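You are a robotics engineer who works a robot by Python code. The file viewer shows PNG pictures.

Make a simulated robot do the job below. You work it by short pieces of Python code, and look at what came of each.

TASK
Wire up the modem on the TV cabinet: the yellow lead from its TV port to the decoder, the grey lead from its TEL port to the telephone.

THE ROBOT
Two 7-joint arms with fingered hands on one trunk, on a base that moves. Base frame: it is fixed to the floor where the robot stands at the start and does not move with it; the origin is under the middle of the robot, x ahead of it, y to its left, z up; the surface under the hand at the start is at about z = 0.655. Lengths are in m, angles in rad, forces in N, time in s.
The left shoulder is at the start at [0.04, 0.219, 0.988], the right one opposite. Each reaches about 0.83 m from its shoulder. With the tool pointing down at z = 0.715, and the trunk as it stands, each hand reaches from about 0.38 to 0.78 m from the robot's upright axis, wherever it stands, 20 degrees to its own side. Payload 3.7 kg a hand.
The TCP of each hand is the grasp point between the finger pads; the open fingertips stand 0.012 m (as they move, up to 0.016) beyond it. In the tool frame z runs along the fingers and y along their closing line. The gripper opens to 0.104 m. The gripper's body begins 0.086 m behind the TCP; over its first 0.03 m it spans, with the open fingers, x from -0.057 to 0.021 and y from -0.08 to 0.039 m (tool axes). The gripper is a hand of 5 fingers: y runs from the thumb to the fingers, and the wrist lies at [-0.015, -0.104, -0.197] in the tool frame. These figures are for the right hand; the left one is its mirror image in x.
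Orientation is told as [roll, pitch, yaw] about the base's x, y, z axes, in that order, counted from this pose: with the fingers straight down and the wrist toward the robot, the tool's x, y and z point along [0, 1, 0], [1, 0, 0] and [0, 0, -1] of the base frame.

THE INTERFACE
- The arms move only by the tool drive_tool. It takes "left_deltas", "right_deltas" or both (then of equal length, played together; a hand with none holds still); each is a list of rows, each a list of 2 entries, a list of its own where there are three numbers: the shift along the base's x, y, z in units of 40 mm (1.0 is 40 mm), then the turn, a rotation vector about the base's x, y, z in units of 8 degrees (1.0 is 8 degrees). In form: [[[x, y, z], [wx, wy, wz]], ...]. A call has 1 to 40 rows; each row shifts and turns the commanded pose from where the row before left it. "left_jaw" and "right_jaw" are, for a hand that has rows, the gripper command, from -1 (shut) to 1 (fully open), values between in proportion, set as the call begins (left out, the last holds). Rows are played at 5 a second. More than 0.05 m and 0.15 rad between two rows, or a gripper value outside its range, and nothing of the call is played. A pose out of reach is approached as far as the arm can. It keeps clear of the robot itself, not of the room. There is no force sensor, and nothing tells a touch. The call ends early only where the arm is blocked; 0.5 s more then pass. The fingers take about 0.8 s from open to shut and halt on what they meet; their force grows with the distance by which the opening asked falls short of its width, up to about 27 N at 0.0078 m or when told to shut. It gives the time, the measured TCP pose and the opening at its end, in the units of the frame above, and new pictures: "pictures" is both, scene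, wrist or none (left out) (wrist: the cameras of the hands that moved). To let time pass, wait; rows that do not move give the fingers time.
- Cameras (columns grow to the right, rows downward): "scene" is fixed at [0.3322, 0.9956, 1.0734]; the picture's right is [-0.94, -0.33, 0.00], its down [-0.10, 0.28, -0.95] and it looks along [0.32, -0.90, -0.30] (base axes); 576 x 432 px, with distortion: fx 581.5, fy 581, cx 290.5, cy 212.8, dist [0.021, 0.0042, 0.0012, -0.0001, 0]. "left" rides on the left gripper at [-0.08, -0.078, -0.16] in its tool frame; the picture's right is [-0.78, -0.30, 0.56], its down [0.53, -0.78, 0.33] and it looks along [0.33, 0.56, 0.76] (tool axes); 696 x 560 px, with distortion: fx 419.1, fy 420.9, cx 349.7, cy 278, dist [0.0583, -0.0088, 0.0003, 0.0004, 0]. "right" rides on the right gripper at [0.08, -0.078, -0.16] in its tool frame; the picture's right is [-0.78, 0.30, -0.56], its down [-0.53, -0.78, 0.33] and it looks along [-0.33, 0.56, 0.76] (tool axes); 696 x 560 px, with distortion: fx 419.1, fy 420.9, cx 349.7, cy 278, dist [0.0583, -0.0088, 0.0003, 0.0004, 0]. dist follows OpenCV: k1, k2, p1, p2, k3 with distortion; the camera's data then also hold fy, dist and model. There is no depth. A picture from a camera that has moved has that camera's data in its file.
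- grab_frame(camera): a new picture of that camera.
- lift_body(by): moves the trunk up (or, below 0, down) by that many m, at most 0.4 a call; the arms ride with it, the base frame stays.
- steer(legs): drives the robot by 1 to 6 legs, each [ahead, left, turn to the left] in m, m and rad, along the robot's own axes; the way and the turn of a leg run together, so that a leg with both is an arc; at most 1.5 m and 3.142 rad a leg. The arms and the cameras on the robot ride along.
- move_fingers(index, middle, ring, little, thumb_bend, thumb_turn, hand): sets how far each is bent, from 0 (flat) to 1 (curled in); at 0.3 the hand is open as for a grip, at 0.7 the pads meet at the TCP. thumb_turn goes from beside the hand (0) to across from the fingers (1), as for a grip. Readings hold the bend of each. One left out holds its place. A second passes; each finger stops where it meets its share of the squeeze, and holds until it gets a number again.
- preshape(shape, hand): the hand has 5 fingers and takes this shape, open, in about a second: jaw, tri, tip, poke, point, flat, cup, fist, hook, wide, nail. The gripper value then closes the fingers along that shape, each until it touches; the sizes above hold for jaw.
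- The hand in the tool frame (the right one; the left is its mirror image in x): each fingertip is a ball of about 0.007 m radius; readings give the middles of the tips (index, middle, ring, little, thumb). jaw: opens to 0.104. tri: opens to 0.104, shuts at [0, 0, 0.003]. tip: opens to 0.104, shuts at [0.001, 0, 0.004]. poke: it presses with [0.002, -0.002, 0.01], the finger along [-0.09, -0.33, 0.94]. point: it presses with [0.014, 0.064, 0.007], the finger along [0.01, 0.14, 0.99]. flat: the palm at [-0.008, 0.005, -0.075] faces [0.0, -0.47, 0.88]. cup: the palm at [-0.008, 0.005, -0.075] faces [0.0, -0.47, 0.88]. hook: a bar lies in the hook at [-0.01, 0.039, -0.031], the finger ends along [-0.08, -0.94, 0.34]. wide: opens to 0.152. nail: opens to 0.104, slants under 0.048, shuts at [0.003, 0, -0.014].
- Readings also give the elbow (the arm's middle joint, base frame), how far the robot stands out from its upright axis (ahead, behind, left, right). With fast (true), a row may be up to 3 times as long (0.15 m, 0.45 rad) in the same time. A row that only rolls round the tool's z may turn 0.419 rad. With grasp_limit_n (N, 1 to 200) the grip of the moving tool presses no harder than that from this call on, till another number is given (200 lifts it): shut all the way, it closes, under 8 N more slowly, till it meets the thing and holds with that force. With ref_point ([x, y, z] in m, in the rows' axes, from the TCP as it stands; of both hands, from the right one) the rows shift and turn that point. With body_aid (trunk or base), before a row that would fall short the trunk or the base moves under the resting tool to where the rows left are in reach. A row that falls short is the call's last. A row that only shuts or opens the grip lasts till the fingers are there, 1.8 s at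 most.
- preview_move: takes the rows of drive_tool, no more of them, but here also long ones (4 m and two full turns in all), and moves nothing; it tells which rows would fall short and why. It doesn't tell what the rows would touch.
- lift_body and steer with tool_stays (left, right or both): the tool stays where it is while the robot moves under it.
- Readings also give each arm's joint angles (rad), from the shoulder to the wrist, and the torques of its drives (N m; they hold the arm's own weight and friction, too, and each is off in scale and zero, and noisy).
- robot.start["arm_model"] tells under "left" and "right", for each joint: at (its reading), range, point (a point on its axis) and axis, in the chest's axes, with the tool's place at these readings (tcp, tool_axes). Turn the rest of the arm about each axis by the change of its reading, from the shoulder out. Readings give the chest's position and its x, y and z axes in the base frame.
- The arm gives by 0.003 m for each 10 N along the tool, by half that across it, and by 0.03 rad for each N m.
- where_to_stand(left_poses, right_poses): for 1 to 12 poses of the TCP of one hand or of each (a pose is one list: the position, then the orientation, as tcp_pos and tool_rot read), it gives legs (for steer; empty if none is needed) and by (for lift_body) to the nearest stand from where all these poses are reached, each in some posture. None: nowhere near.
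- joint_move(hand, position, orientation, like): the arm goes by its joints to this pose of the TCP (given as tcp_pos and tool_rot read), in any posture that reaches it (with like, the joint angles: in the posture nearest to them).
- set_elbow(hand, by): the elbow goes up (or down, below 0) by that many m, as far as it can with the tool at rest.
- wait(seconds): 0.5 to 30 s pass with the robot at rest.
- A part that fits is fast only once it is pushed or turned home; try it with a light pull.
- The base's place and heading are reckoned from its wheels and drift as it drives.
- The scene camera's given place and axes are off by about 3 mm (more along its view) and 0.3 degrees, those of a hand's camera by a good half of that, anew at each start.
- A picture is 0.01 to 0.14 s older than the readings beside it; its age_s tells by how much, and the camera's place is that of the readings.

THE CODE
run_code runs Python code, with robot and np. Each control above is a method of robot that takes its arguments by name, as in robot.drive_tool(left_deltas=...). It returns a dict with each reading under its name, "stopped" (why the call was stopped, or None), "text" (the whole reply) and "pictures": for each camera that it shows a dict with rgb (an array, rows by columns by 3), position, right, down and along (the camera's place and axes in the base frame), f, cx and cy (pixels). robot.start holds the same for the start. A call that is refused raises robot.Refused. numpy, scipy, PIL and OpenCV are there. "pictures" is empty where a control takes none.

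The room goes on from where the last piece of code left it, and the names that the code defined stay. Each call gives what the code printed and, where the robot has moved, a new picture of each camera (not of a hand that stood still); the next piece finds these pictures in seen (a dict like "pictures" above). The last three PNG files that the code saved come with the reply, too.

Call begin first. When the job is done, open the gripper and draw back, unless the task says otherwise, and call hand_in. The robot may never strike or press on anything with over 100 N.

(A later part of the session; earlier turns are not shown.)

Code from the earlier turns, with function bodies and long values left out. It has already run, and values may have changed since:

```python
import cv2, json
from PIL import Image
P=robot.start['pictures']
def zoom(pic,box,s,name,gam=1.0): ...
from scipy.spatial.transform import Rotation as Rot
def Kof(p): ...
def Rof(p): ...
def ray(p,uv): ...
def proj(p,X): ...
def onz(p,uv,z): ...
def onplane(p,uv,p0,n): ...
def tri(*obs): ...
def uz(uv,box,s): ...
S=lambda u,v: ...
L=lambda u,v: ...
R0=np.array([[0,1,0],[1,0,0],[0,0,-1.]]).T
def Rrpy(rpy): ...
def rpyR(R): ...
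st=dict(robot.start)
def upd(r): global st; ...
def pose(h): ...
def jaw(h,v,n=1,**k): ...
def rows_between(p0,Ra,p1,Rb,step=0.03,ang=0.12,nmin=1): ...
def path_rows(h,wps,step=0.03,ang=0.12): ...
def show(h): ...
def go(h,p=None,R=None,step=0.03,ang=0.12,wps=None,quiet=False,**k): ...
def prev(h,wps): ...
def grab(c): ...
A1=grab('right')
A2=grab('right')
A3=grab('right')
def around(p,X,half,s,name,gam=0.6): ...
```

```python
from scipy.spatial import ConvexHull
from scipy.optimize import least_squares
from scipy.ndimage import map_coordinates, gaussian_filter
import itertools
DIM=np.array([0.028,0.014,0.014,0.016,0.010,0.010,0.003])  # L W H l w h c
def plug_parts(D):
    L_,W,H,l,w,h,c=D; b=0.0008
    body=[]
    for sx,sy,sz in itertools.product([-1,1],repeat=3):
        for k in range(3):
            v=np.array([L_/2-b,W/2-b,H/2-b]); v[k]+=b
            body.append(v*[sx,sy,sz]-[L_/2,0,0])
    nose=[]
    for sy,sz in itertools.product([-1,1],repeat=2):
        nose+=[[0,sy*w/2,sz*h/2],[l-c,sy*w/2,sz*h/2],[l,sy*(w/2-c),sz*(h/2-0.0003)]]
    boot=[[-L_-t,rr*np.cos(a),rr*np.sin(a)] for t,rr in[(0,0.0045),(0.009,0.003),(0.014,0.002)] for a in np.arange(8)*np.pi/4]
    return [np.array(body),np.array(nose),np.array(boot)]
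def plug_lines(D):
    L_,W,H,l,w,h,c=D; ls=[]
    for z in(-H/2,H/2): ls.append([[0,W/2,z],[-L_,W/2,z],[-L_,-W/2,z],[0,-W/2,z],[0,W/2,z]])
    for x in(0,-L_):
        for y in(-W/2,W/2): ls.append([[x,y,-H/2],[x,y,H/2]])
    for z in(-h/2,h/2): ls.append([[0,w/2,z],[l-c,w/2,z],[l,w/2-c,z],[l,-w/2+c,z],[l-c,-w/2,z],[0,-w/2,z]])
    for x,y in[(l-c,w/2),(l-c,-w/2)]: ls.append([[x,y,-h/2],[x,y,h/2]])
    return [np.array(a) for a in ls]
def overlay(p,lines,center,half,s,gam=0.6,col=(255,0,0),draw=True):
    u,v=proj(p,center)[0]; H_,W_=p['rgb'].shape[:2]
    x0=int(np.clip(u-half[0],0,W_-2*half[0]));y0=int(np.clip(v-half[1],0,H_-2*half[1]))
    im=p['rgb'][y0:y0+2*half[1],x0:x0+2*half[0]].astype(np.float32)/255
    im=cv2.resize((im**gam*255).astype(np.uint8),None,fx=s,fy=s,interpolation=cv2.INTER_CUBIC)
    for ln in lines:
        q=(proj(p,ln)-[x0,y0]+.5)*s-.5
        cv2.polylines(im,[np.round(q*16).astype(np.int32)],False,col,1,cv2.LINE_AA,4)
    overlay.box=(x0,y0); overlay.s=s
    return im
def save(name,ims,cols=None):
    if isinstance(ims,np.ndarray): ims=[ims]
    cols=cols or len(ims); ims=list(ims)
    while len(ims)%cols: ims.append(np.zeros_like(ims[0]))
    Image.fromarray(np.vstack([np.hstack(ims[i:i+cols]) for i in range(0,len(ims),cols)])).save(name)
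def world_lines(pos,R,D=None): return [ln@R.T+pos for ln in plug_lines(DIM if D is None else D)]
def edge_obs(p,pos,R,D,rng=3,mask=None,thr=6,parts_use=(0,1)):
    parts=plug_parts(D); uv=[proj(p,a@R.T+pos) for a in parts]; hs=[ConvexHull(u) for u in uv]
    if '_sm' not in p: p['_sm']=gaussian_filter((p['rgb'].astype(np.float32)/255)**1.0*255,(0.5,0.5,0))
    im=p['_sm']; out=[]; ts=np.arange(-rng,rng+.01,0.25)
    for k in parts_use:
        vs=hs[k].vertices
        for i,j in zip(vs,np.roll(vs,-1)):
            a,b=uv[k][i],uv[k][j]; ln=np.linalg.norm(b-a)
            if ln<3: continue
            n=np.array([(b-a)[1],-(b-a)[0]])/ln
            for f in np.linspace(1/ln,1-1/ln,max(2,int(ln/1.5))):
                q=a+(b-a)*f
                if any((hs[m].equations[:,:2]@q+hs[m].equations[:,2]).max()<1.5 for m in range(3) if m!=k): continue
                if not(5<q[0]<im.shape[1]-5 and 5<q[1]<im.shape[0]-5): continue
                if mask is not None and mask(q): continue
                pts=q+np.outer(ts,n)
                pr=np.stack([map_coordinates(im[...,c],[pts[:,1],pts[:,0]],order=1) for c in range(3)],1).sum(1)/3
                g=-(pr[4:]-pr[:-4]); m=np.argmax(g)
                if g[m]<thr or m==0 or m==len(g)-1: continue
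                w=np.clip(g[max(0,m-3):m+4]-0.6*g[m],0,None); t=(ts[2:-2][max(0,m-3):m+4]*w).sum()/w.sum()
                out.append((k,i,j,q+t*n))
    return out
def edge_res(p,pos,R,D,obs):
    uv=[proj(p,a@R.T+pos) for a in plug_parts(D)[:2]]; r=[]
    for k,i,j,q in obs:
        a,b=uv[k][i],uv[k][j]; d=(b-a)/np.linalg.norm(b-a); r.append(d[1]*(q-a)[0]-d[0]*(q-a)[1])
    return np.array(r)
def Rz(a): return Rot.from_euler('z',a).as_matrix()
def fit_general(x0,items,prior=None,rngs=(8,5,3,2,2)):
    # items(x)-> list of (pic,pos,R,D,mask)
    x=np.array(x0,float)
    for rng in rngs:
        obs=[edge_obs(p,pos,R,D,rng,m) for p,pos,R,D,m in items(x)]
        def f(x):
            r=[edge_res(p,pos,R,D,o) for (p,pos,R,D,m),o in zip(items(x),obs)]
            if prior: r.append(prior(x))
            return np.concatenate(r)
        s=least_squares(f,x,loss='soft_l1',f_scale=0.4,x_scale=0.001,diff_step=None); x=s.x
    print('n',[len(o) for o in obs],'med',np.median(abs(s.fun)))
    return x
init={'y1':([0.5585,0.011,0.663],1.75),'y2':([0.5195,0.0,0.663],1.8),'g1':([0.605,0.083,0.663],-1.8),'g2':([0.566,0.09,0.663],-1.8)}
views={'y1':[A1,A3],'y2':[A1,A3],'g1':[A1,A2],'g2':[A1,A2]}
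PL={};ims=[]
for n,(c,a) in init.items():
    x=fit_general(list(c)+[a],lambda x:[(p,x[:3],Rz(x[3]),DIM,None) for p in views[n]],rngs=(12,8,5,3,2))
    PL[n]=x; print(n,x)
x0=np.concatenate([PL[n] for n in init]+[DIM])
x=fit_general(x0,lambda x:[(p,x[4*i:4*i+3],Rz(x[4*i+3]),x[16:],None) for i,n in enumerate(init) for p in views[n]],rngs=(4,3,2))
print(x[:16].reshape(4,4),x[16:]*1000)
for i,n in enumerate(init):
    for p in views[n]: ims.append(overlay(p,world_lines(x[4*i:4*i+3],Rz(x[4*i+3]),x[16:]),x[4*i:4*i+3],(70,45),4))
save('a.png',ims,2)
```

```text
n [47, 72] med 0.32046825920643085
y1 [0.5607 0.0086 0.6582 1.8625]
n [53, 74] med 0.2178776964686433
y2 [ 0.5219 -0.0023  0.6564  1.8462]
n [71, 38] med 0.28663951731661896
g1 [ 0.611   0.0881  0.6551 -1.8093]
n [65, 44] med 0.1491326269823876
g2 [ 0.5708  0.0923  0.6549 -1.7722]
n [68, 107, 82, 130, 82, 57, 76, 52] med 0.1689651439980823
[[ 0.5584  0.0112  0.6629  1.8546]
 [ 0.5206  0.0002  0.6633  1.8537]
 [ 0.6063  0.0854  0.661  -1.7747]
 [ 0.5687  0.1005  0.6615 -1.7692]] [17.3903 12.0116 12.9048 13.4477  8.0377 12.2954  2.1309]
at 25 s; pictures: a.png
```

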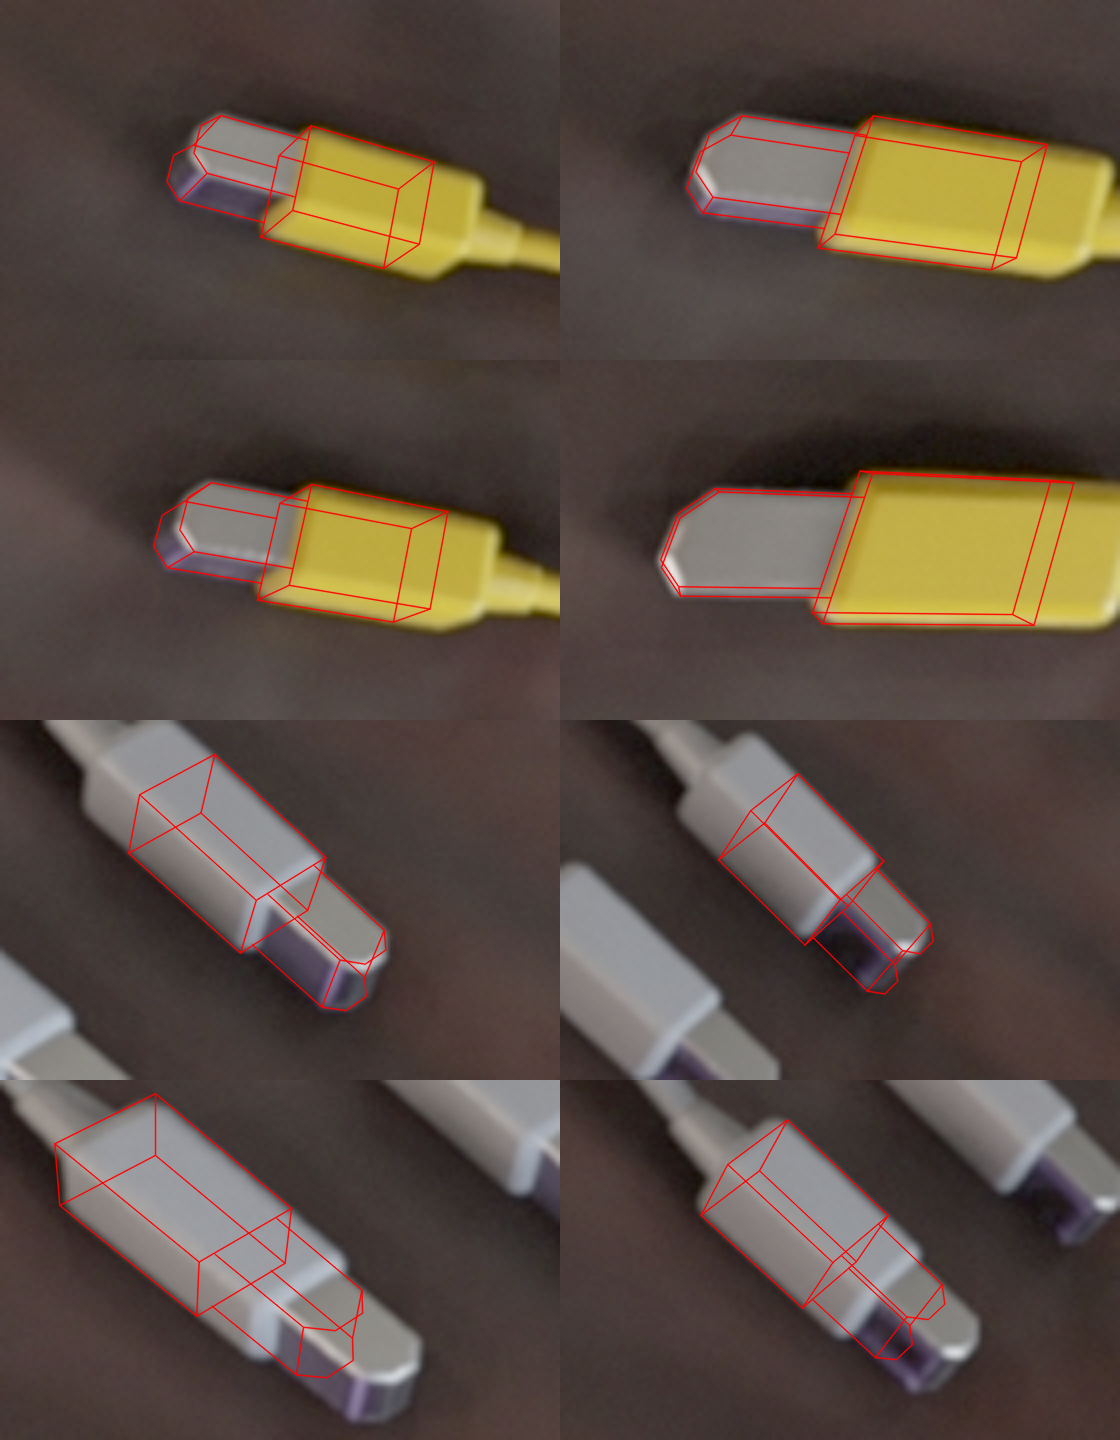

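```python
x0=x.copy(); x0[16:]=[0.024,0.012,0.013,0.0135,0.008,0.010,0.0022]
x0[12:14]=[0.5670,0.0918]; x0[8:10]=[0.606,0.0845]
x=fit_general(x0,lambda x:[(p,x[4*i:4*i+3],Rz(x[4*i+3]),x[16:],None) for i,n in enumerate(init) for p in views[n]],rngs=(4,3,2,2))
print(x[:16].reshape(4,4),x[16:]*1000)
ims=[]
for i,n in enumerate(init):
    PL[n]=x[4*i:4*i+4].copy()
    for p in views[n]: ims.append(overlay(p,world_lines(x[4*i:4*i+3],Rz(x[4*i+3]),x[16:]),x[4*i:4*i+3],(70,45),4))
save('a.png',ims,2)
```

```text
n [95, 139, 107, 160, 113, 77, 140, 89] med 0.1773691896395615
[[ 0.5583  0.0115  0.6628  1.8545]
 [ 0.5205  0.0004  0.6632  1.8518]
 [ 0.6062  0.0852  0.6612 -1.7725]
 [ 0.5671  0.0927  0.6616 -1.7696]] [25.1662 11.958  13.0029 13.2338  8.0519 12.2184  2.1428]
at 25 s; pictures: a.png
```

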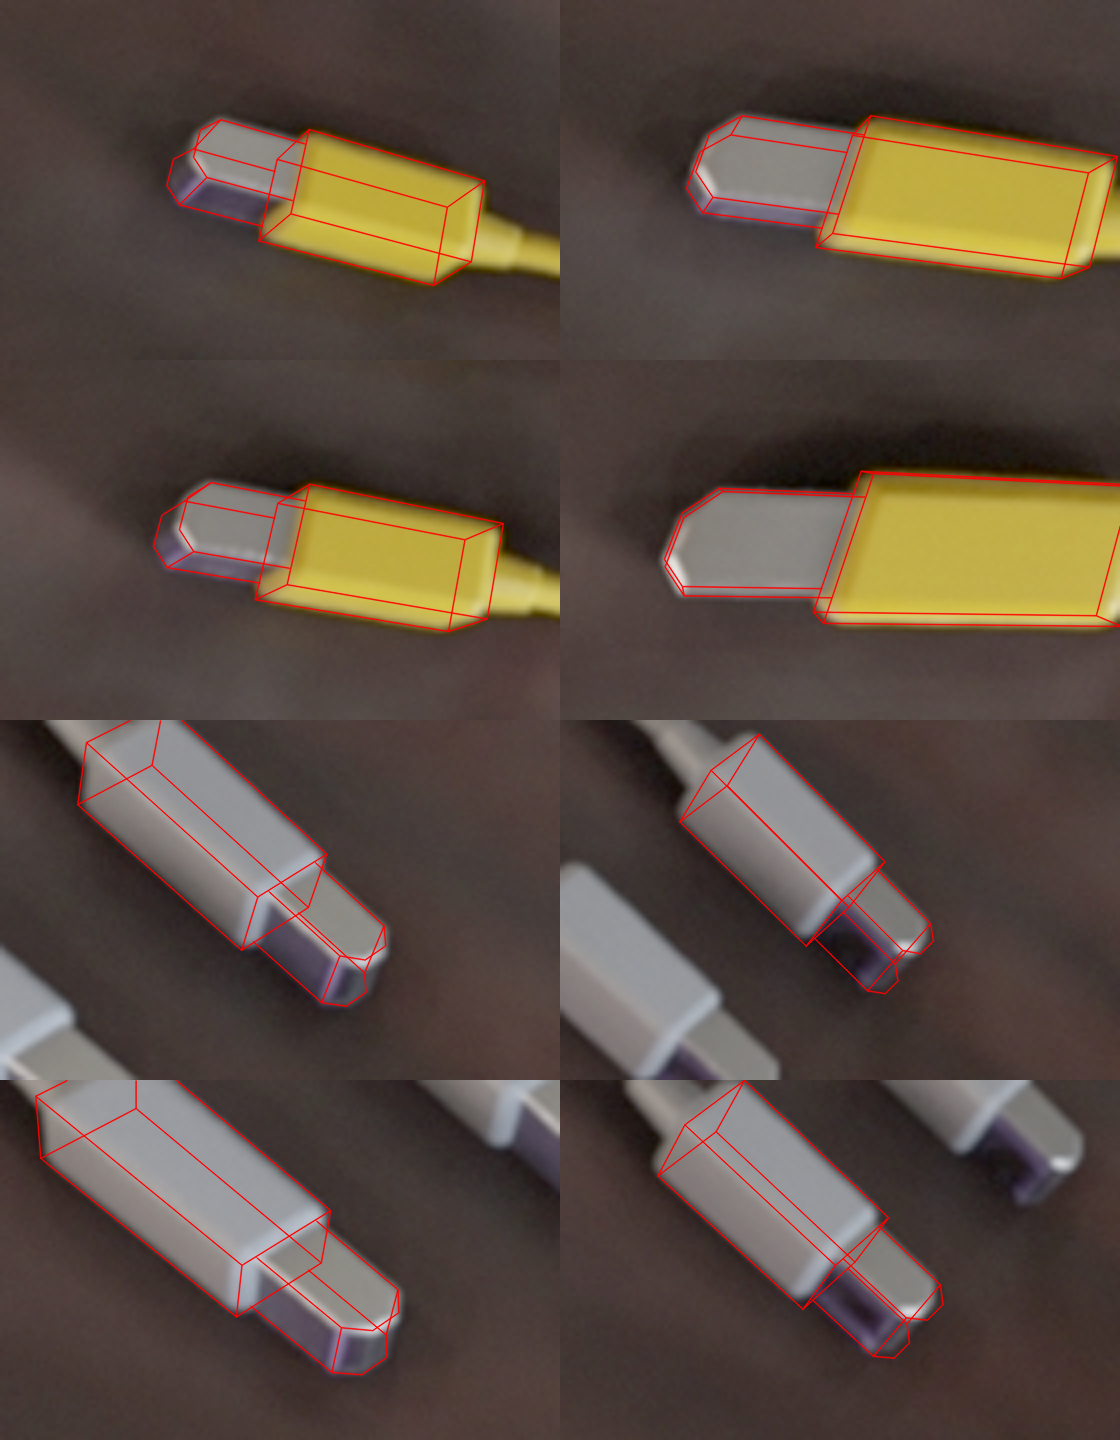

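```python
DIM=np.array([0.0252,0.012,0.013,0.0132,0.008,0.0105,0.0022])
r=go('right',[0.50,-0.15,0.85],R0)
TH=np.arctan2(0.134,0.991)
U=np.array([np.cos(TH),np.sin(TH),0]);V=np.array([-np.sin(TH),np.cos(TH),0]);Z=np.array([0,0,1.])
PORT={'TV':np.array([0.7514,0.4224,0.7105]),'PC':np.array([0.7596,0.363,0.71]),'TEL':np.array([0.7676,0.3035,0.7103]),'LAN':np.array([0.7849,0.1748,0.7089]),'LIGNE':np.array([0.7362,0.5356,0.71])}
def Ry(a): return Rot.from_euler('y',a).as_matrix()
def Rx(a): return Rot.from_euler('x',a).as_matrix()
def graspR(yaw,side,tilt):
    # yaw: heading of the plug's nose; side=+1: tool +x toward the nose; tilt: fingers lean toward the nose
    return Rz(yaw)@Ry(-tilt)@Rz(-side*np.pi/2)@R0
for h,side,nm in[('right',1,'A'),('left',-1,'A'),('right',-1,'B'),('left',1,'B')]:
  for tilt in ([15,25] if nm=='A' else [45,55]):
    for pn in['TV','LAN']:
        R=graspR(TH,side,np.radians(tilt)); p=PORT[pn]-0.012*U
        r=robot.where_to_stand(**{h+'_poses':[list(map(float,p))+list(map(float,rpyR(R)))]})
        print(h,nm,tilt,pn,r['text'][:200].replace('\n',' | '))
```

```text
right pos [0.4979, -0.1501, 0.8516] rot [-0.002, -0.002, -0.001] w 0.0338 q [1.445, 0.763, -1.206, 2.012, -2.143, 1.611, -2.005] elb [0.2811, -0.4231, 0.9659]
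right A 15 TV legs: [[0.075, 0.3, 0.0], [0.0, 0.0, 1.047]] | by: 0.0
right A 15 LAN legs: [[0.075, 0.075, 0.0], [0.0, 0.0, 1.047]] | by: -0.1
right A 25 TV legs: [[0.075, 0.6, 0.0], [0.0, 0.0, 0.262]] | by: 0.0
right A 25 LAN legs: [[0.075, 0.225, 0.0], [0.0, 0.0, 0.524]] | by: -0.1
left A 15 TV legs: [[0.15, -0.075, 0.0], [0.0, 0.0, -0.262]] | by: 0.0
left A 15 LAN legs: [[0.15, -0.075, 0.0], [0.0, 0.0, -0.262]] | by: 0.0
left A 25 TV legs: [[0.075, 0.075, 0.0], [0.0, 0.0, -0.262]] | by: -0.1
left A 25 LAN legs: [[0.15, -0.075, 0.0], [0.0, 0.0, -0.262]] | by: 0.0
right B 45 TV legs: [[0.075, 0.225, 0.0], [0.0, 0.0, 0.524]] | by: 0.0
right B 45 LAN legs: [[0.075, 0.075, 0.0], [0.0, 0.0, 0.524]] | by: 0.0
right B 55 TV legs: [[0.075, 0.225, 0.0], [0.0, 0.0, 0.524]] | by: 0.0
right B 55 LAN legs: [[0.075, 0.075, 0.0], [0.0, 0.0, 0.524]] | by: 0.0
left B 45 TV legs: [[0.075, 0.075, 0.0], [0.0, 0.0, -0.262]] | by: -0.1
left B 45 LAN legs: [[0.15, -0.075, 0.0]] | by: 0.0
left B 55 TV legs: [[0.075, 0.075, 0.0], [0.0, 0.0, -0.262]] | by: 0.0
left B 55 LAN legs: [[0.15, -0.075, 0.0]] | by: 0.0
at 27 s; pictures: scene, right
```

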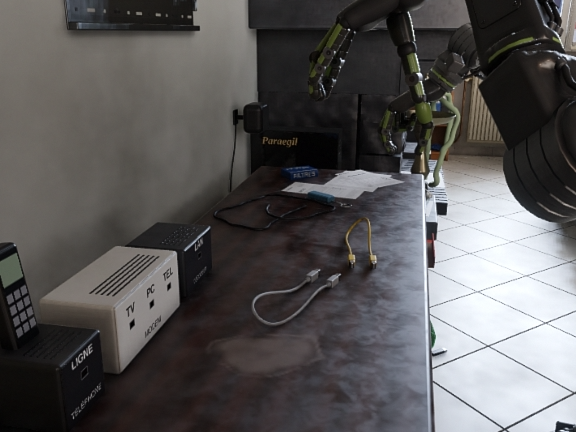

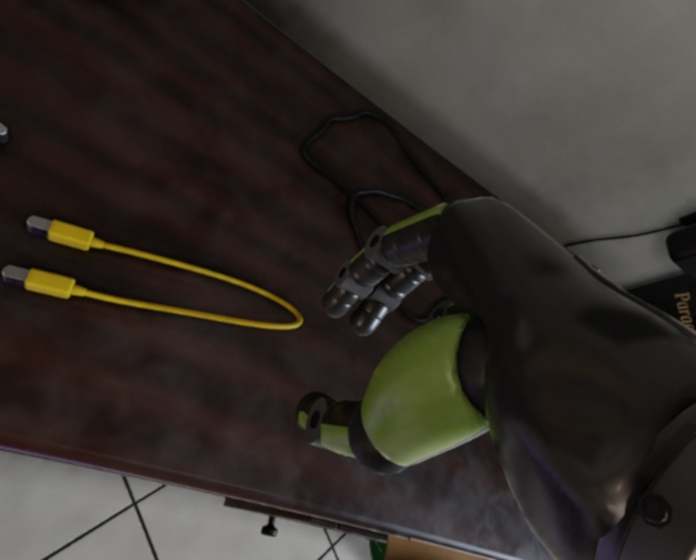

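```python
AM=robot.start['arm_model']
def fk(h,q):
    m=AM[h]; T=np.eye(4); pts=[]
    for i in range(7):
        p=np.array(m['point'][i]); a=np.array(m['axis'][i]); a=a/np.linalg.norm(a)
        pts.append(T[:3,:3]@p+T[:3,3])
        R=Rot.from_rotvec(a*(q[i]-m['at'][i])).as_matrix(); Ti=np.eye(4);Ti[:3,:3]=R;Ti[:3,3]=p-R@p; T=T@Ti
    return T[:3,:3]@np.array(m['tcp'])+T[:3,3],T[:3,:3]@np.array(m['tool_axes']).T,np.array(pts)
def chest(): return np.array(st['chest position']),np.array(st['chest axes']).T
def ik(h,p,R,q0,ch=None,w=0.002):
    c,C=ch or chest(); pc=C.T@(np.array(p)-c); Rc=C.T@R; rg=np.array(AM[h]['range']); q0=np.clip(q0,rg[:,0]+.03,rg[:,1]-.03)
    def f(q):
        a,B,_=fk(h,q); return np.r_[a-pc,0.3*Rot.from_matrix(B@Rc.T).as_rotvec(),w*(q-q0)]
    s=least_squares(f,q0,bounds=(rg[:,0]+.02,rg[:,1]-.02)); return s.x,np.linalg.norm(s.fun[:6])
CAM={}
for h in('left','right'):
    p=np.array(robot.start[h+'_tcp_pos']);R=Rrpy(robot.start[h+'_tool_rot']); CAM[h]=(R.T@(P[h]['position']-p),R.T@Rof(P[h])); print(CAM[h])
def lookpose(h,cpos,target,Rref,off=(0,0),roll=0):
    # the target appears at normalised picture place off
    cp,cR=CAM[h]; d=np.array(target,float)-cpos; d/=np.linalg.norm(d)
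    a=Rref@cR@np.array([off[0],off[1],1.]); a/=np.linalg.norm(a)
    ax=np.cross(a,d); R=Rot.from_rotvec(ax/np.linalg.norm(ax)*np.arctan2(np.linalg.norm(ax),a@d)).as_matrix()@Rref
    R=Rot.from_rotvec(d*roll).as_matrix()@R
    return np.array(cpos)-R@cp,R
p,R=lookpose('left',np.array([0.33,0.25,1.05]),[0.3,0.15,0.2],R0,(-0.3,-0.1))
print(p,rpyR(R)); print(prev('left',[(p,R)]))
p,R=lookpose('right',np.array([0.36,-0.2,1.0]),[0.3,0.0,0.2],R0,(-0.3,-0.1))
print(p,rpyR(R)); print(prev('right',[(p,R)]))
```

```text
(array([-0.0813, -0.0795, -0.1625]), array([[-0.7766,  0.5348,  0.333 ],
       [-0.2955, -0.776 ,  0.5573],
       [ 0.5565,  0.3344,  0.7606]]))
(array([ 0.0795, -0.0777, -0.1593]), array([[-0.7762, -0.5337, -0.3357],
       [ 0.294 , -0.7773,  0.5562],
       [-0.5578,  0.333 ,  0.7603]]))
[0.2474 0.2042 0.8756] [-0.9075  0.747  -0.4652]
every row is in reach
left fingertips at the last pose, as now bent (base frame): [[0.284, 0.178, 0.839], [0.281, 0.19, 0.828], [0.281, 0.206, 0.82], [0.29, 0.228, 0.822], [0.207, 0.221, 0.916]]
[ 0.3336 -0.2263  0.8093] [0.3551 0.5799 0.2447]
every row is in reach
right fingertips at the last pose, as now bent (base frame): [[0.352, -0.212, 0.793], [0.353, -0.229, 0.787], [0.362, -0.264, 0.846], [0.366, -0.276, 0.849], [0.312, -0.231, 0.819]]
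at 27 s; pictures: scene
```

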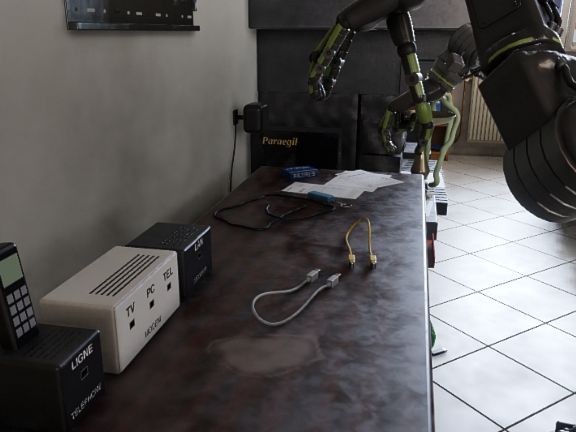

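```python
r=go('right',p,R)
B1=grab('right'); zoom(B1,(0,0,696,560),2,'a.png',0.7)
```

```text
right pos [0.3324, -0.2266, 0.8061] rot [0.362, 0.579, 0.241] w 0.0337 q [1.208, 1.215, -1.059, 2.117, -1.415, 1.532, -2.29] elb [0.1594, -0.5085, 0.9514]
at 28 s; pictures: scene, right, a.png
```

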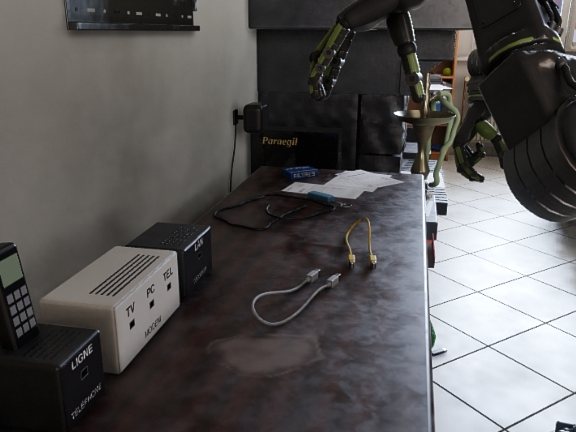

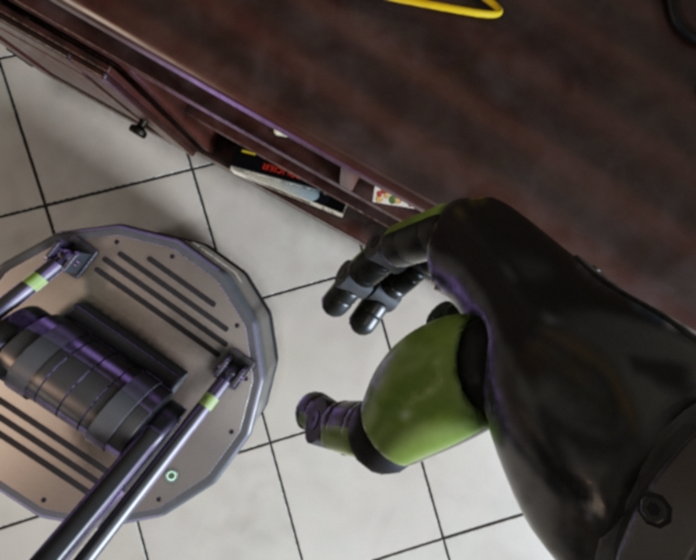

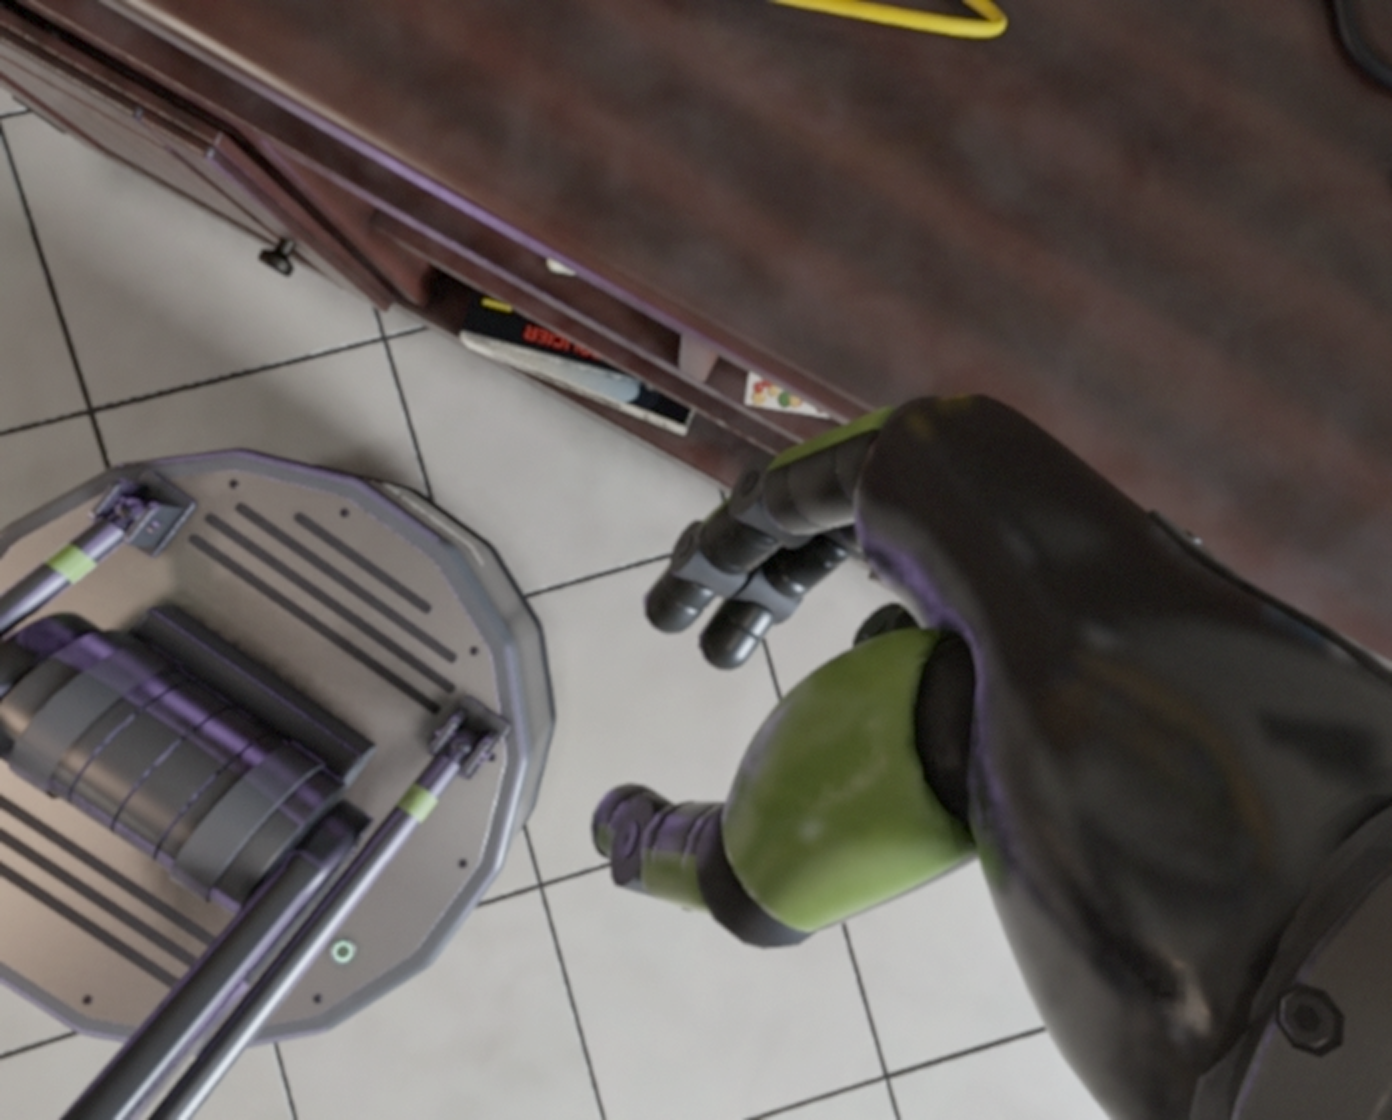

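```python
p,R=lookpose('left',np.array([0.30,0.35,1.05]),[0.35,0.25,0.2],R0,(0.3,-0.1))
print(p,rpyR(R)); t=prev('left',[(p,R)]);print(t)
if t.startswith('every'):
    r=go('left',p,R)
    B2=grab('left'); zoom(B2,(0,0,696,560),2,'a.png',0.7)
```

```text
[0.2956 0.4016 0.8585] [-0.1805  0.48   -0.112 ]
every row is in reach
left fingertips at the last pose, as now bent (base frame): [[0.345, 0.39, 0.831], [0.346, 0.406, 0.827], [0.349, 0.423, 0.828], [0.356, 0.441, 0.843], [0.243, 0.407, 0.885]]
left pos [0.2964, 0.4001, 0.861] rot [-0.18, 0.48, -0.115] w 0.1036 q [1.031, 1.698, -0.766, 2.025, 1.845, -1.576, 0.365] elb [0.0229, 0.5336, 1.0141]
at 31 s; pictures: scene, left, a.png
```

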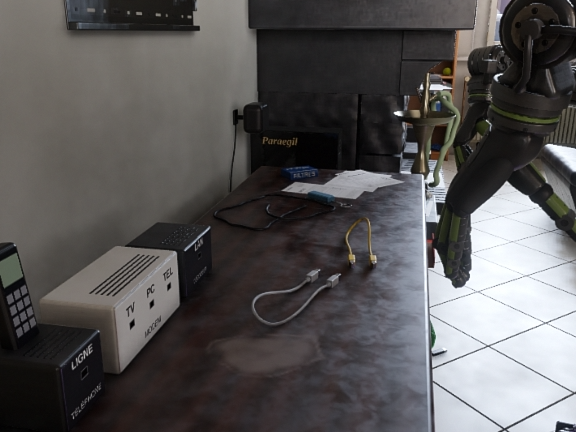

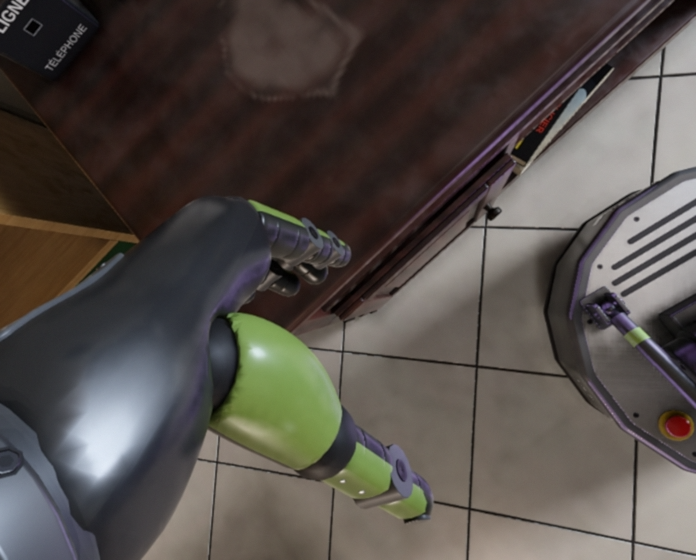

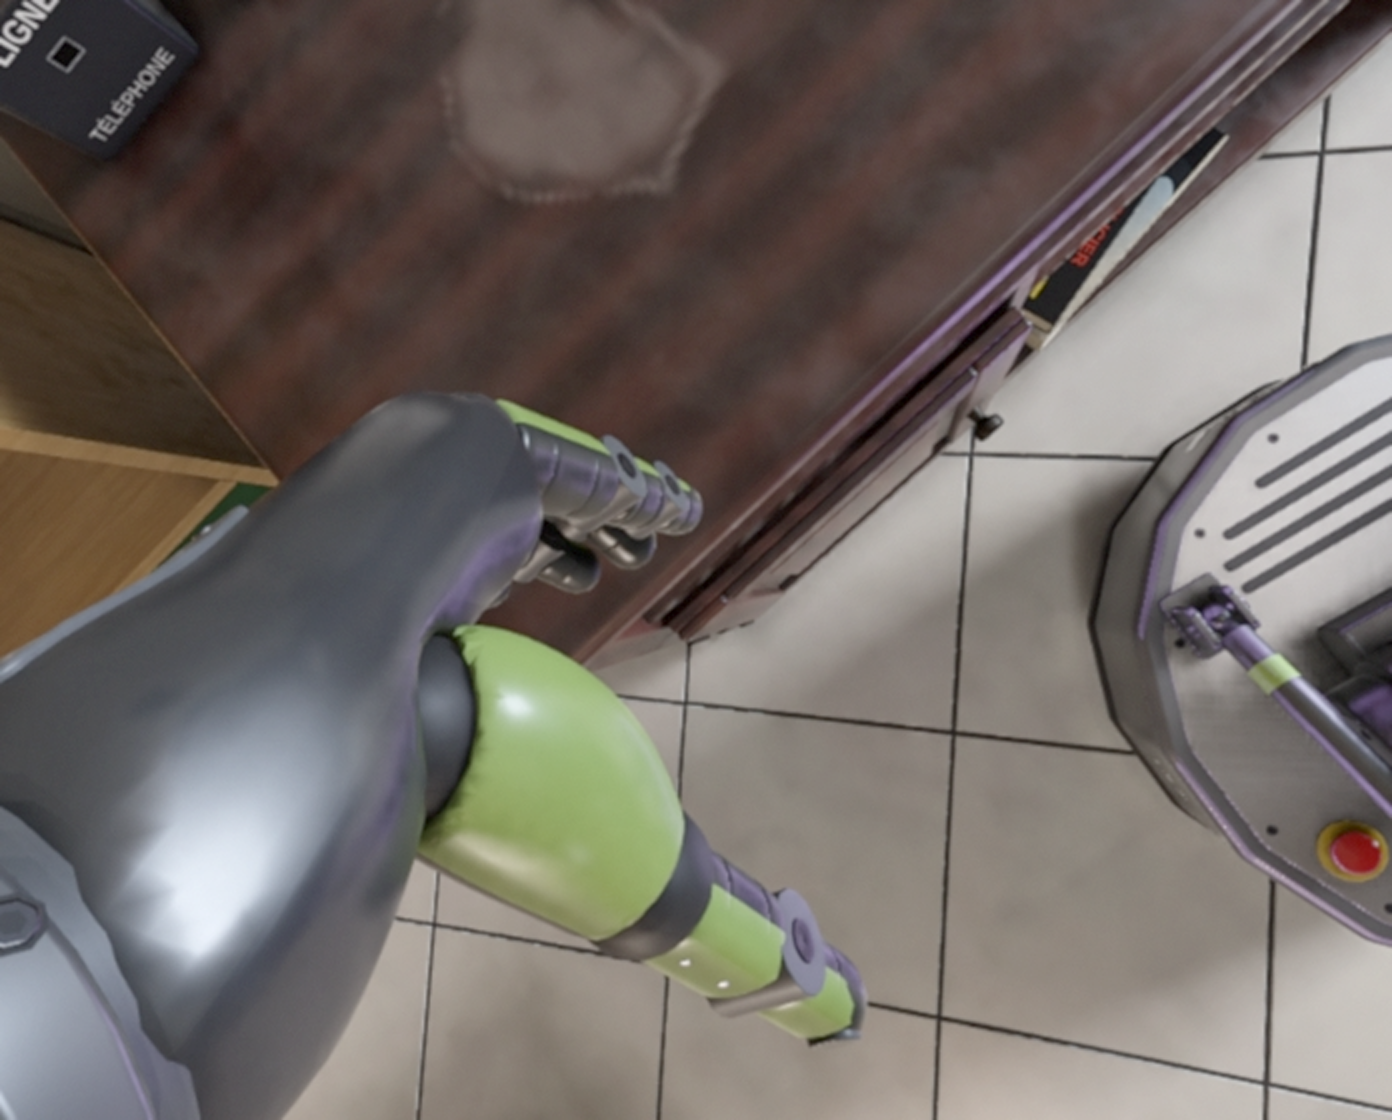

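```python
def cab(X): X=np.array(X); return np.array([X@U,X@V,X[2]])
h2=lambda u,v:(u/2-.25,v/2-.25)
for n,a,b in[('knob',(274,264),(990,428)),('doortop',(214,153),(1031,328)),('doorbot',(385,307),(1008,378)),('screwL',(233,483),(1199,533)),('screwF',(344,512),(1273,438)),('book',(462,342),(1040,347))]:
    X,e=tri((B1,h2(*a)),(B2,h2(*b))); print(n,X,e,cab(X))
for z in(0.1,0.2,0.25):
    print(z,[onz(B1,h2(*a),z)[:2] for a in[(385,480),(490,540),(545,630),(553,715)]],[np.linalg.norm(onz(B1,h2(*a),z)[:2]) for a in[(385,480),(490,540),(545,630),(553,715)]],[np.linalg.norm(onz(B2,h2(*a),z)[:2]) for a in[(1270,383),(1165,450),(1110,540),(1090,625)]])
print(st['stands out'])
for a in[(0,430),(275,478),(120,610)]: print([cab(onz(B2,h2(*a),z)) for z in(0.3,0.5,0.655)])
zoom(B2,(0,0,110,90),8,'a.png',0.7)
```

```text
knob [0.3616 0.2086 0.2489] [0.001 0.001] [0.3863 0.1582 0.2489]
doortop [0.3926 0.1802 0.4262] [0.0023 0.0023] [0.4132 0.126  0.4262]
doorbot [0.3954 0.1518 0.1634] [0.0047 0.0047] [0.4121 0.0975 0.1634]
screwL [0.1902 0.1266 0.2502] [0.0003 0.0003] [0.2055 0.1    0.2502]
screwF [0.2245 0.0388 0.2509] [0.0001 0.0001] [0.2277 0.0083 0.2509]
book [0.4131 0.0949 0.1006] [0.0017 0.0017] [0.4221 0.0387 0.1006]
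0.1 [array([0.2484, 0.0736]), array([ 0.2619, -0.0496]), array([ 0.2195, -0.1519]), array([ 0.1524, -0.2119])] [np.float64(0.25910670196144964), np.float64(0.2665956990835561), np.float64(0.26693071734787893), np.float64(0.26098906648460524)] [np.float64(0.26071745146373493), np.float64(0.2633633062903297), np.float64(0.2603722554869474), np.float64(0.26506911717996023)]
0.2 [array([0.2609, 0.043 ]), array([ 0.2729, -0.0664]), array([ 0.2352, -0.1573]), array([ 0.1756, -0.2106])] [np.float64(0.2644018176892039), np.float64(0.28085760864395737), np.float64(0.2829489099189665), np.float64(0.27418627406940305)] [np.float64(0.2609848447056682), np.float64(0.2766101416376861), np.float64(0.28064056492679884), np.float64(0.2855931364208401)]
0.25 [array([0.2671, 0.0277]), array([ 0.2784, -0.0748]), array([ 0.243, -0.16 ]), array([ 0.1871, -0.21  ])] [np.float64(0.2685385774576265), np.float64(0.28824911140645026), np.float64(0.2909822465692129), np.float64(0.28127125650687673)] [np.float64(0.2636844068652673), np.float64(0.28425902015348165), np.float64(0.29091731501830653), np.float64(0.2958929407620669)]
[0.418, 0.428, 0.6, 0.583]
[array([1.1031, 0.9176, 0.3   ]), array([0.9006, 0.7544, 0.5   ]), array([0.7437, 0.6279, 0.655 ])]
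[array([0.8323, 0.7045, 0.3   ]), array([0.7022, 0.5982, 0.5   ]), array([0.6014, 0.5159, 0.655 ])]
[array([0.854, 0.932, 0.3  ]), array([0.7181, 0.7649, 0.5   ]), array([0.6128, 0.6355, 0.655 ])]
at 31 s; pictures: a.png
```

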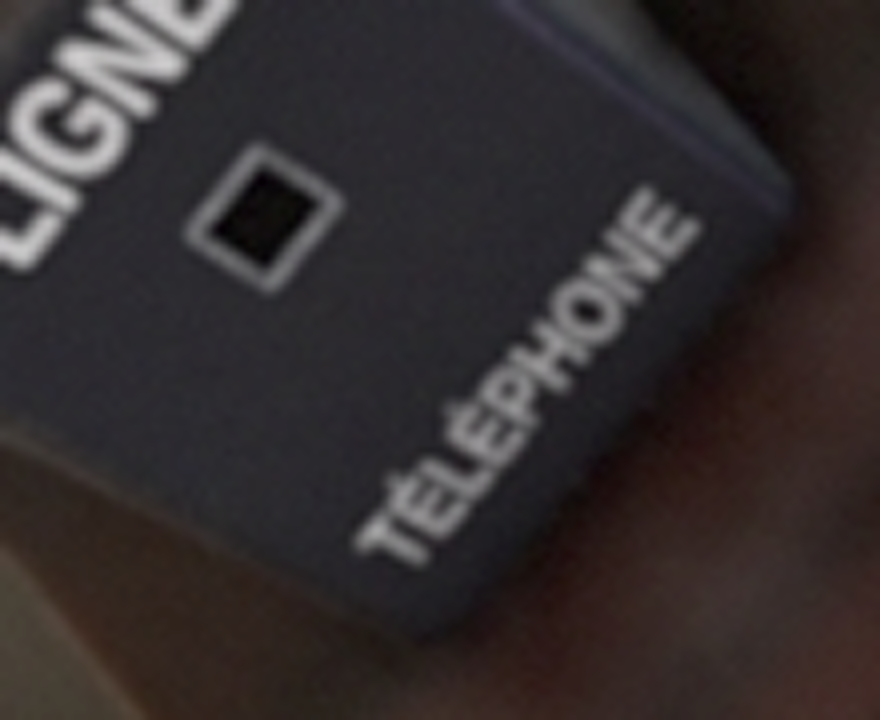

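```python
r=go('right',[0.46,-0.2,0.85],R0)
p,R=lookpose('left',np.array([0.28,0.40,1.1]),[0.5,1.0,0.5],R0,(0.25,-0.15))
print(p,rpyR(R)); t=prev('left',[(p,R)]);print(t)
if t.startswith('every'):
    r=go('left',p,R)
    B3=grab('left')
```

```text
right pos [0.4627, -0.2008, 0.8485] rot [-0.002, 0.008, -0.001] w 0.0337 q [1.372, 0.953, -1.115, 2.155, -2.091, 1.602, -2.056] elb [0.2359, -0.4697, 0.9556]
[0.2757 0.5744 1.0056] [0.5977 0.0761 0.4532]
every row is in reach
left fingertips at the last pose, as now bent (base frame): [[0.328, 0.598, 0.994], [0.323, 0.612, 1.003], [0.319, 0.624, 1.016], [0.317, 0.625, 1.04], [0.221, 0.551, 1.007]]
left pos [0.2751, 0.5738, 1.0045] rot [0.598, 0.073, 0.45] w 0.1036 q [0.827, 1.944, -0.321, 2.028, 1.257, -1.74, 0.344] elb [-0.0243, 0.518, 1.0753]
at 36 s; pictures: scene, right, left
```

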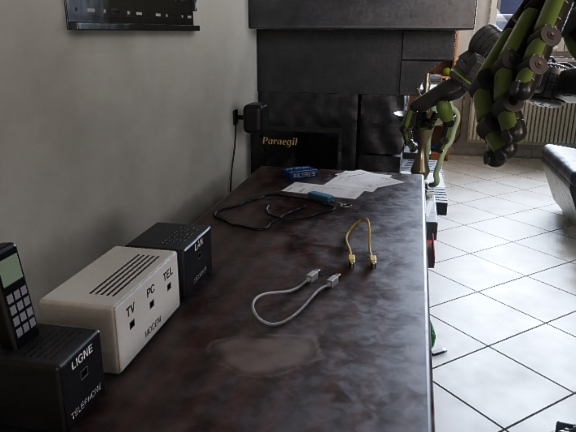

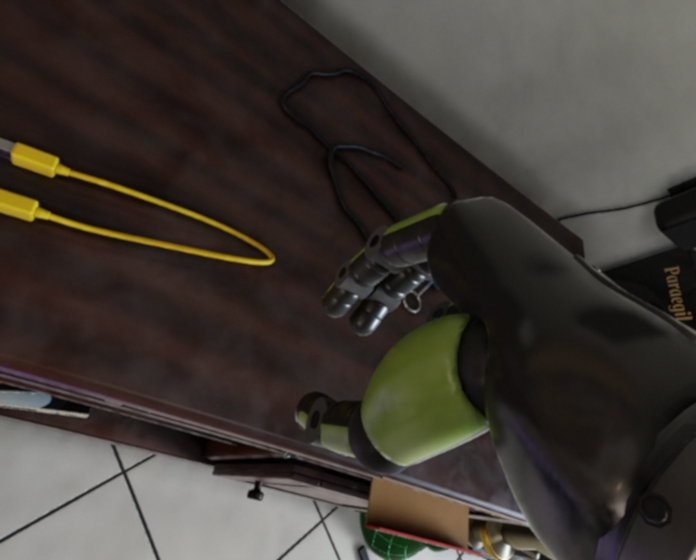

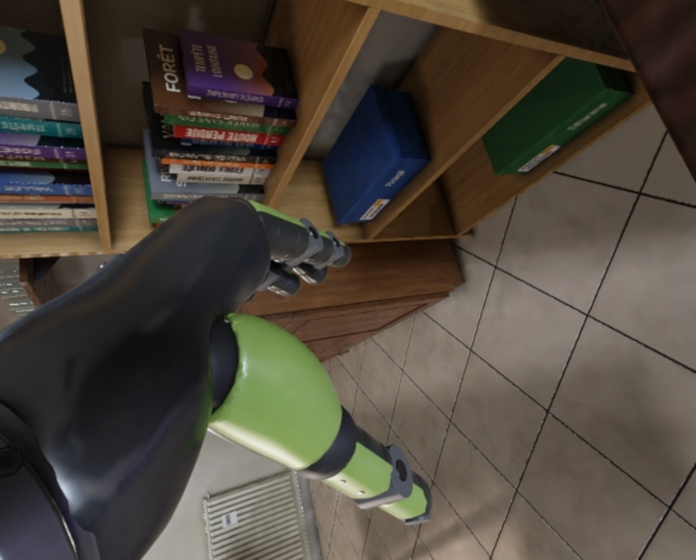

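```python
def vline(obs):
    A=[];b=[]
    for p,uv in obs:
        o,d=ray(p,uv); n=np.array([-d[1],d[0]]);n/=np.linalg.norm(n);A.append(n);b.append(n@o[:2])
    x=np.linalg.lstsq(np.array(A),np.array(b),rcond=None)[0]; return x,np.array(A)@x-b
x,e=vline([(B2,(0,220)),(B2,(137,239)),(B3,(400,6)),(B3,(632,66)),(P['left'],(205,503)),(P['left'],(255,455))]); print(x,e,cab([*x,0]))
x,e=vline([(B2,(0,220)),(B2,(137,239)),(B3,(400,6)),(B3,(632,66))]); print(x,e,cab([*x,0]))
for uv in[(470,232),(650,102),(465,285),(372,335)]: print(cab(onz(B3,uv,0)))
```

```text
[0.5469 0.6265] [ 0.007   0.0086 -0.009  -0.0096 -0.0239  0.0258] [0.6259 0.5475 0.    ]
[0.6722 0.7499] [-0.0012  0.0012  0.0004 -0.0005] [0.7666 0.653  0.    ]
[0.788  1.3621 0.    ]
[0.8071 0.7492 0.    ]
[0.627  1.4662 0.    ]
[0.6207 2.1907 0.    ]
at 36 s; pictures: none, as the robot has not moved
```

```python
r=go('left',[0.40,0.30,0.98],R0)
def standch(u,v,hd,z=0.9885): return (U*u+V*v+Z*z,Rz(TH+hd))
def ikpath(h,poses,q,ch,n=6):
    out=[]; p0,Ra=poses[0]; q,e=ik(h,p0,Ra,q,ch); out.append((q,e))
    for p1,Rb in poses[1:]:
        w=Rot.from_matrix(Rb@Ra.T).as_rotvec()
        for t in np.arange(1,n+1)/n:
            q,e=ik(h,p0+(p1-p0)*t,Rot.from_rotvec(w*t).as_matrix()@Ra,q,ch)
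        out.append((q,e)); p0,Ra=p1,Rb
    return out
tilt=np.radians(20)
y2=PL['y2']; gp=y2[:3]-0.015*Rz(y2[3])[:,0]+[0,0,0.005]
for (u,v,hd) in[(0.10,0.38,30),(0.11,0.38,20),(0.11,0.33,30),(0.11,0.42,15)]:
    ch=standch(u,v,np.radians(hd))
    ps=[(ch[0]+ch[1]@[0.46,-0.2,-0.14],ch[1]@R0),(gp,graspR(y2[3],1,tilt)),(PORT['TV']-0.012*U,graspR(TH,1,tilt))]
    print(u,v,hd)
    for q,e in ikpath('right',ps,np.array(st['right_joint angles']),ch): print('   ',q.round(2),round(e,4),cab(ch[0]+ch[1]@fk('right',q)[2][3]).round(2))
```

```text
left pos [0.3998, 0.3032, 0.9804] rot [-0.001, 0.002, 0.007] w 0.1036 q [-0.033, 2.077, 0.473, 2.119, 1.782, -1.154, 0.789] elb [0.0624, 0.4924, 1.1509]
0.1 0.38 30
    [ 1.37  0.95 -1.13  2.17 -2.1   1.59 -2.04] 0.0 [0.54 0.09 0.96]
    [ 1.33  2.33 -2.01  1.98 -1.57  0.3  -2.98] 0.0877 [ 0.19 -0.1   1.03]
    [ 1.69  0.61 -2.14  1.24 -1.86  1.61 -0.27] 0.0 [0.56 0.2  1.01]
0.11 0.38 20
    [ 1.37  0.95 -1.13  2.17 -2.1   1.59 -2.04] 0.0 [0.49 0.02 0.96]
    [ 1.42  2.14 -1.96  1.96 -1.57  0.41 -2.98] 0.0741 [ 0.17 -0.13  1.01]
    [ 1.56  0.37 -1.93  1.04 -1.99  1.68 -0.39] 0.0 [0.54 0.2  0.98]
0.11 0.33 30
    [ 1.37  0.95 -1.13  2.17 -2.1   1.59 -2.04] 0.0 [0.55 0.04 0.96]
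    [ 1.32  2.35 -2.03  2.06 -1.57  0.28 -2.98] 0.0623 [ 0.19 -0.15  1.03]
    [ 1.64  0.49 -2.08  1.15 -1.85  1.66 -0.26] 0.0 [0.57 0.19 1.  ]
0.11 0.42 15
    [ 1.37  0.95 -1.13  2.17 -2.1   1.59 -2.04] 0.0 [0.46 0.03 0.96]
    [ 1.44  2.02 -1.94  1.88 -1.57  0.45 -2.98] 0.0891 [ 0.16 -0.1   1.  ]
    [ 1.54  0.34 -1.9   1.02 -2.03  1.65 -0.46] 0.0 [0.52 0.21 0.97]
at 39 s; pictures: scene, left
```

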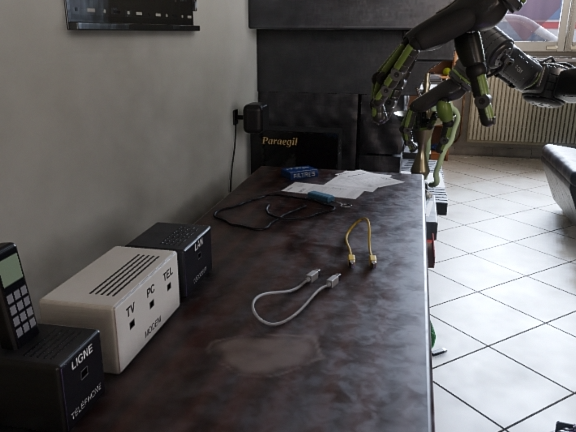

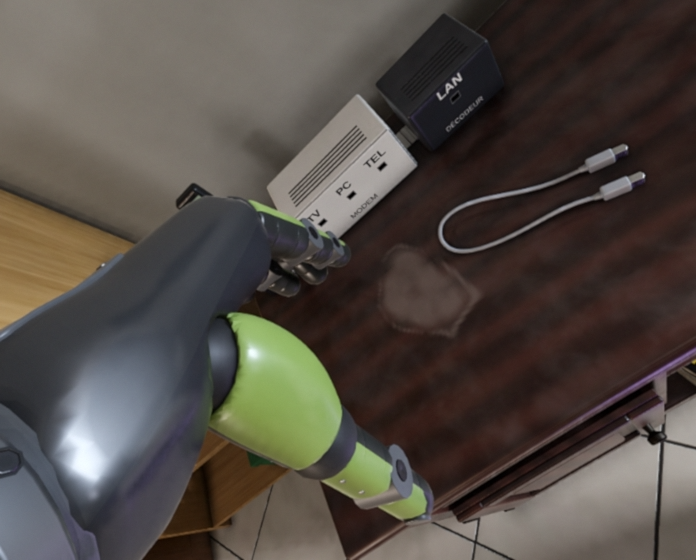

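```python
def handpts(h,p,R):
    s=1 if h=='right' else -1
    pts=[[s*x,y,z] for x in(-0.058,0.024) for y in(-0.068,0.074) for z in(0.011,-0.129)]+[[s*0.08,-0.078,-0.16],[s*-0.015,-0.104,-0.197]]
    return np.array(pts)@R.T+p
for cpos in([0.55,0.25,0.86],[0.52,0.28,0.82],[0.56,0.22,0.83]):
    p,R=lookpose('left',np.array(cpos),PORT['TEL'],R0,(0.3,-0.3))
    hp=np.array([cab(a) for a in handpts('left',p,R)])
    print(p,rpyR(R),hp.min(0),hp.max(0)); print(prev('left',[(p,R)])[:300])
```

```text
[0.6485 0.3738 0.7404] [ 0.1662 -0.276   0.1555] [0.5395 0.1758 0.7076] [0.7684 0.3441 0.9014]
every row is in reach
left fingertips at the last pose, as now bent (base frame): [[0.706, 0.376, 0.752], [0.704, 0.392, 0.754], [0.701, 0.408, 0.761], [0.69, 0.418, 0.78], [0.593, 0.364, 0.722]]
[0.6504 0.3856 0.7143] [ 0.0711 -0.4534  0.0961] [0.5163 0.2092 0.6731] [0.7679 0.3558 0.8661]
every row is in reach
left fingertips at the last pose, as now bent (base frame): [[0.705, 0.383, 0.736], [0.704, 0.4, 0.737], [0.701, 0.417, 0.742], [0.689, 0.429, 0.759], [0.599, 0.379, 0.686]]
[0.6531 0.364  0.7302] [ 0.2519 -0.3646  0.2276] [0.5333 0.1451 0.6904] [0.7726 0.3381 0.8868]
left hand would fall short: row 2 (row 2: joint 1, 2 at its end (1 is at the shoulder); short by 0.009 m and 0.017 rad; another posture of the arm reaches the last pose; with body_aid the robot looks for a place from which the rows are in reach)
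left fingertips at the last pose, as now bent (base fr
at 39 s; pictures: scene
```

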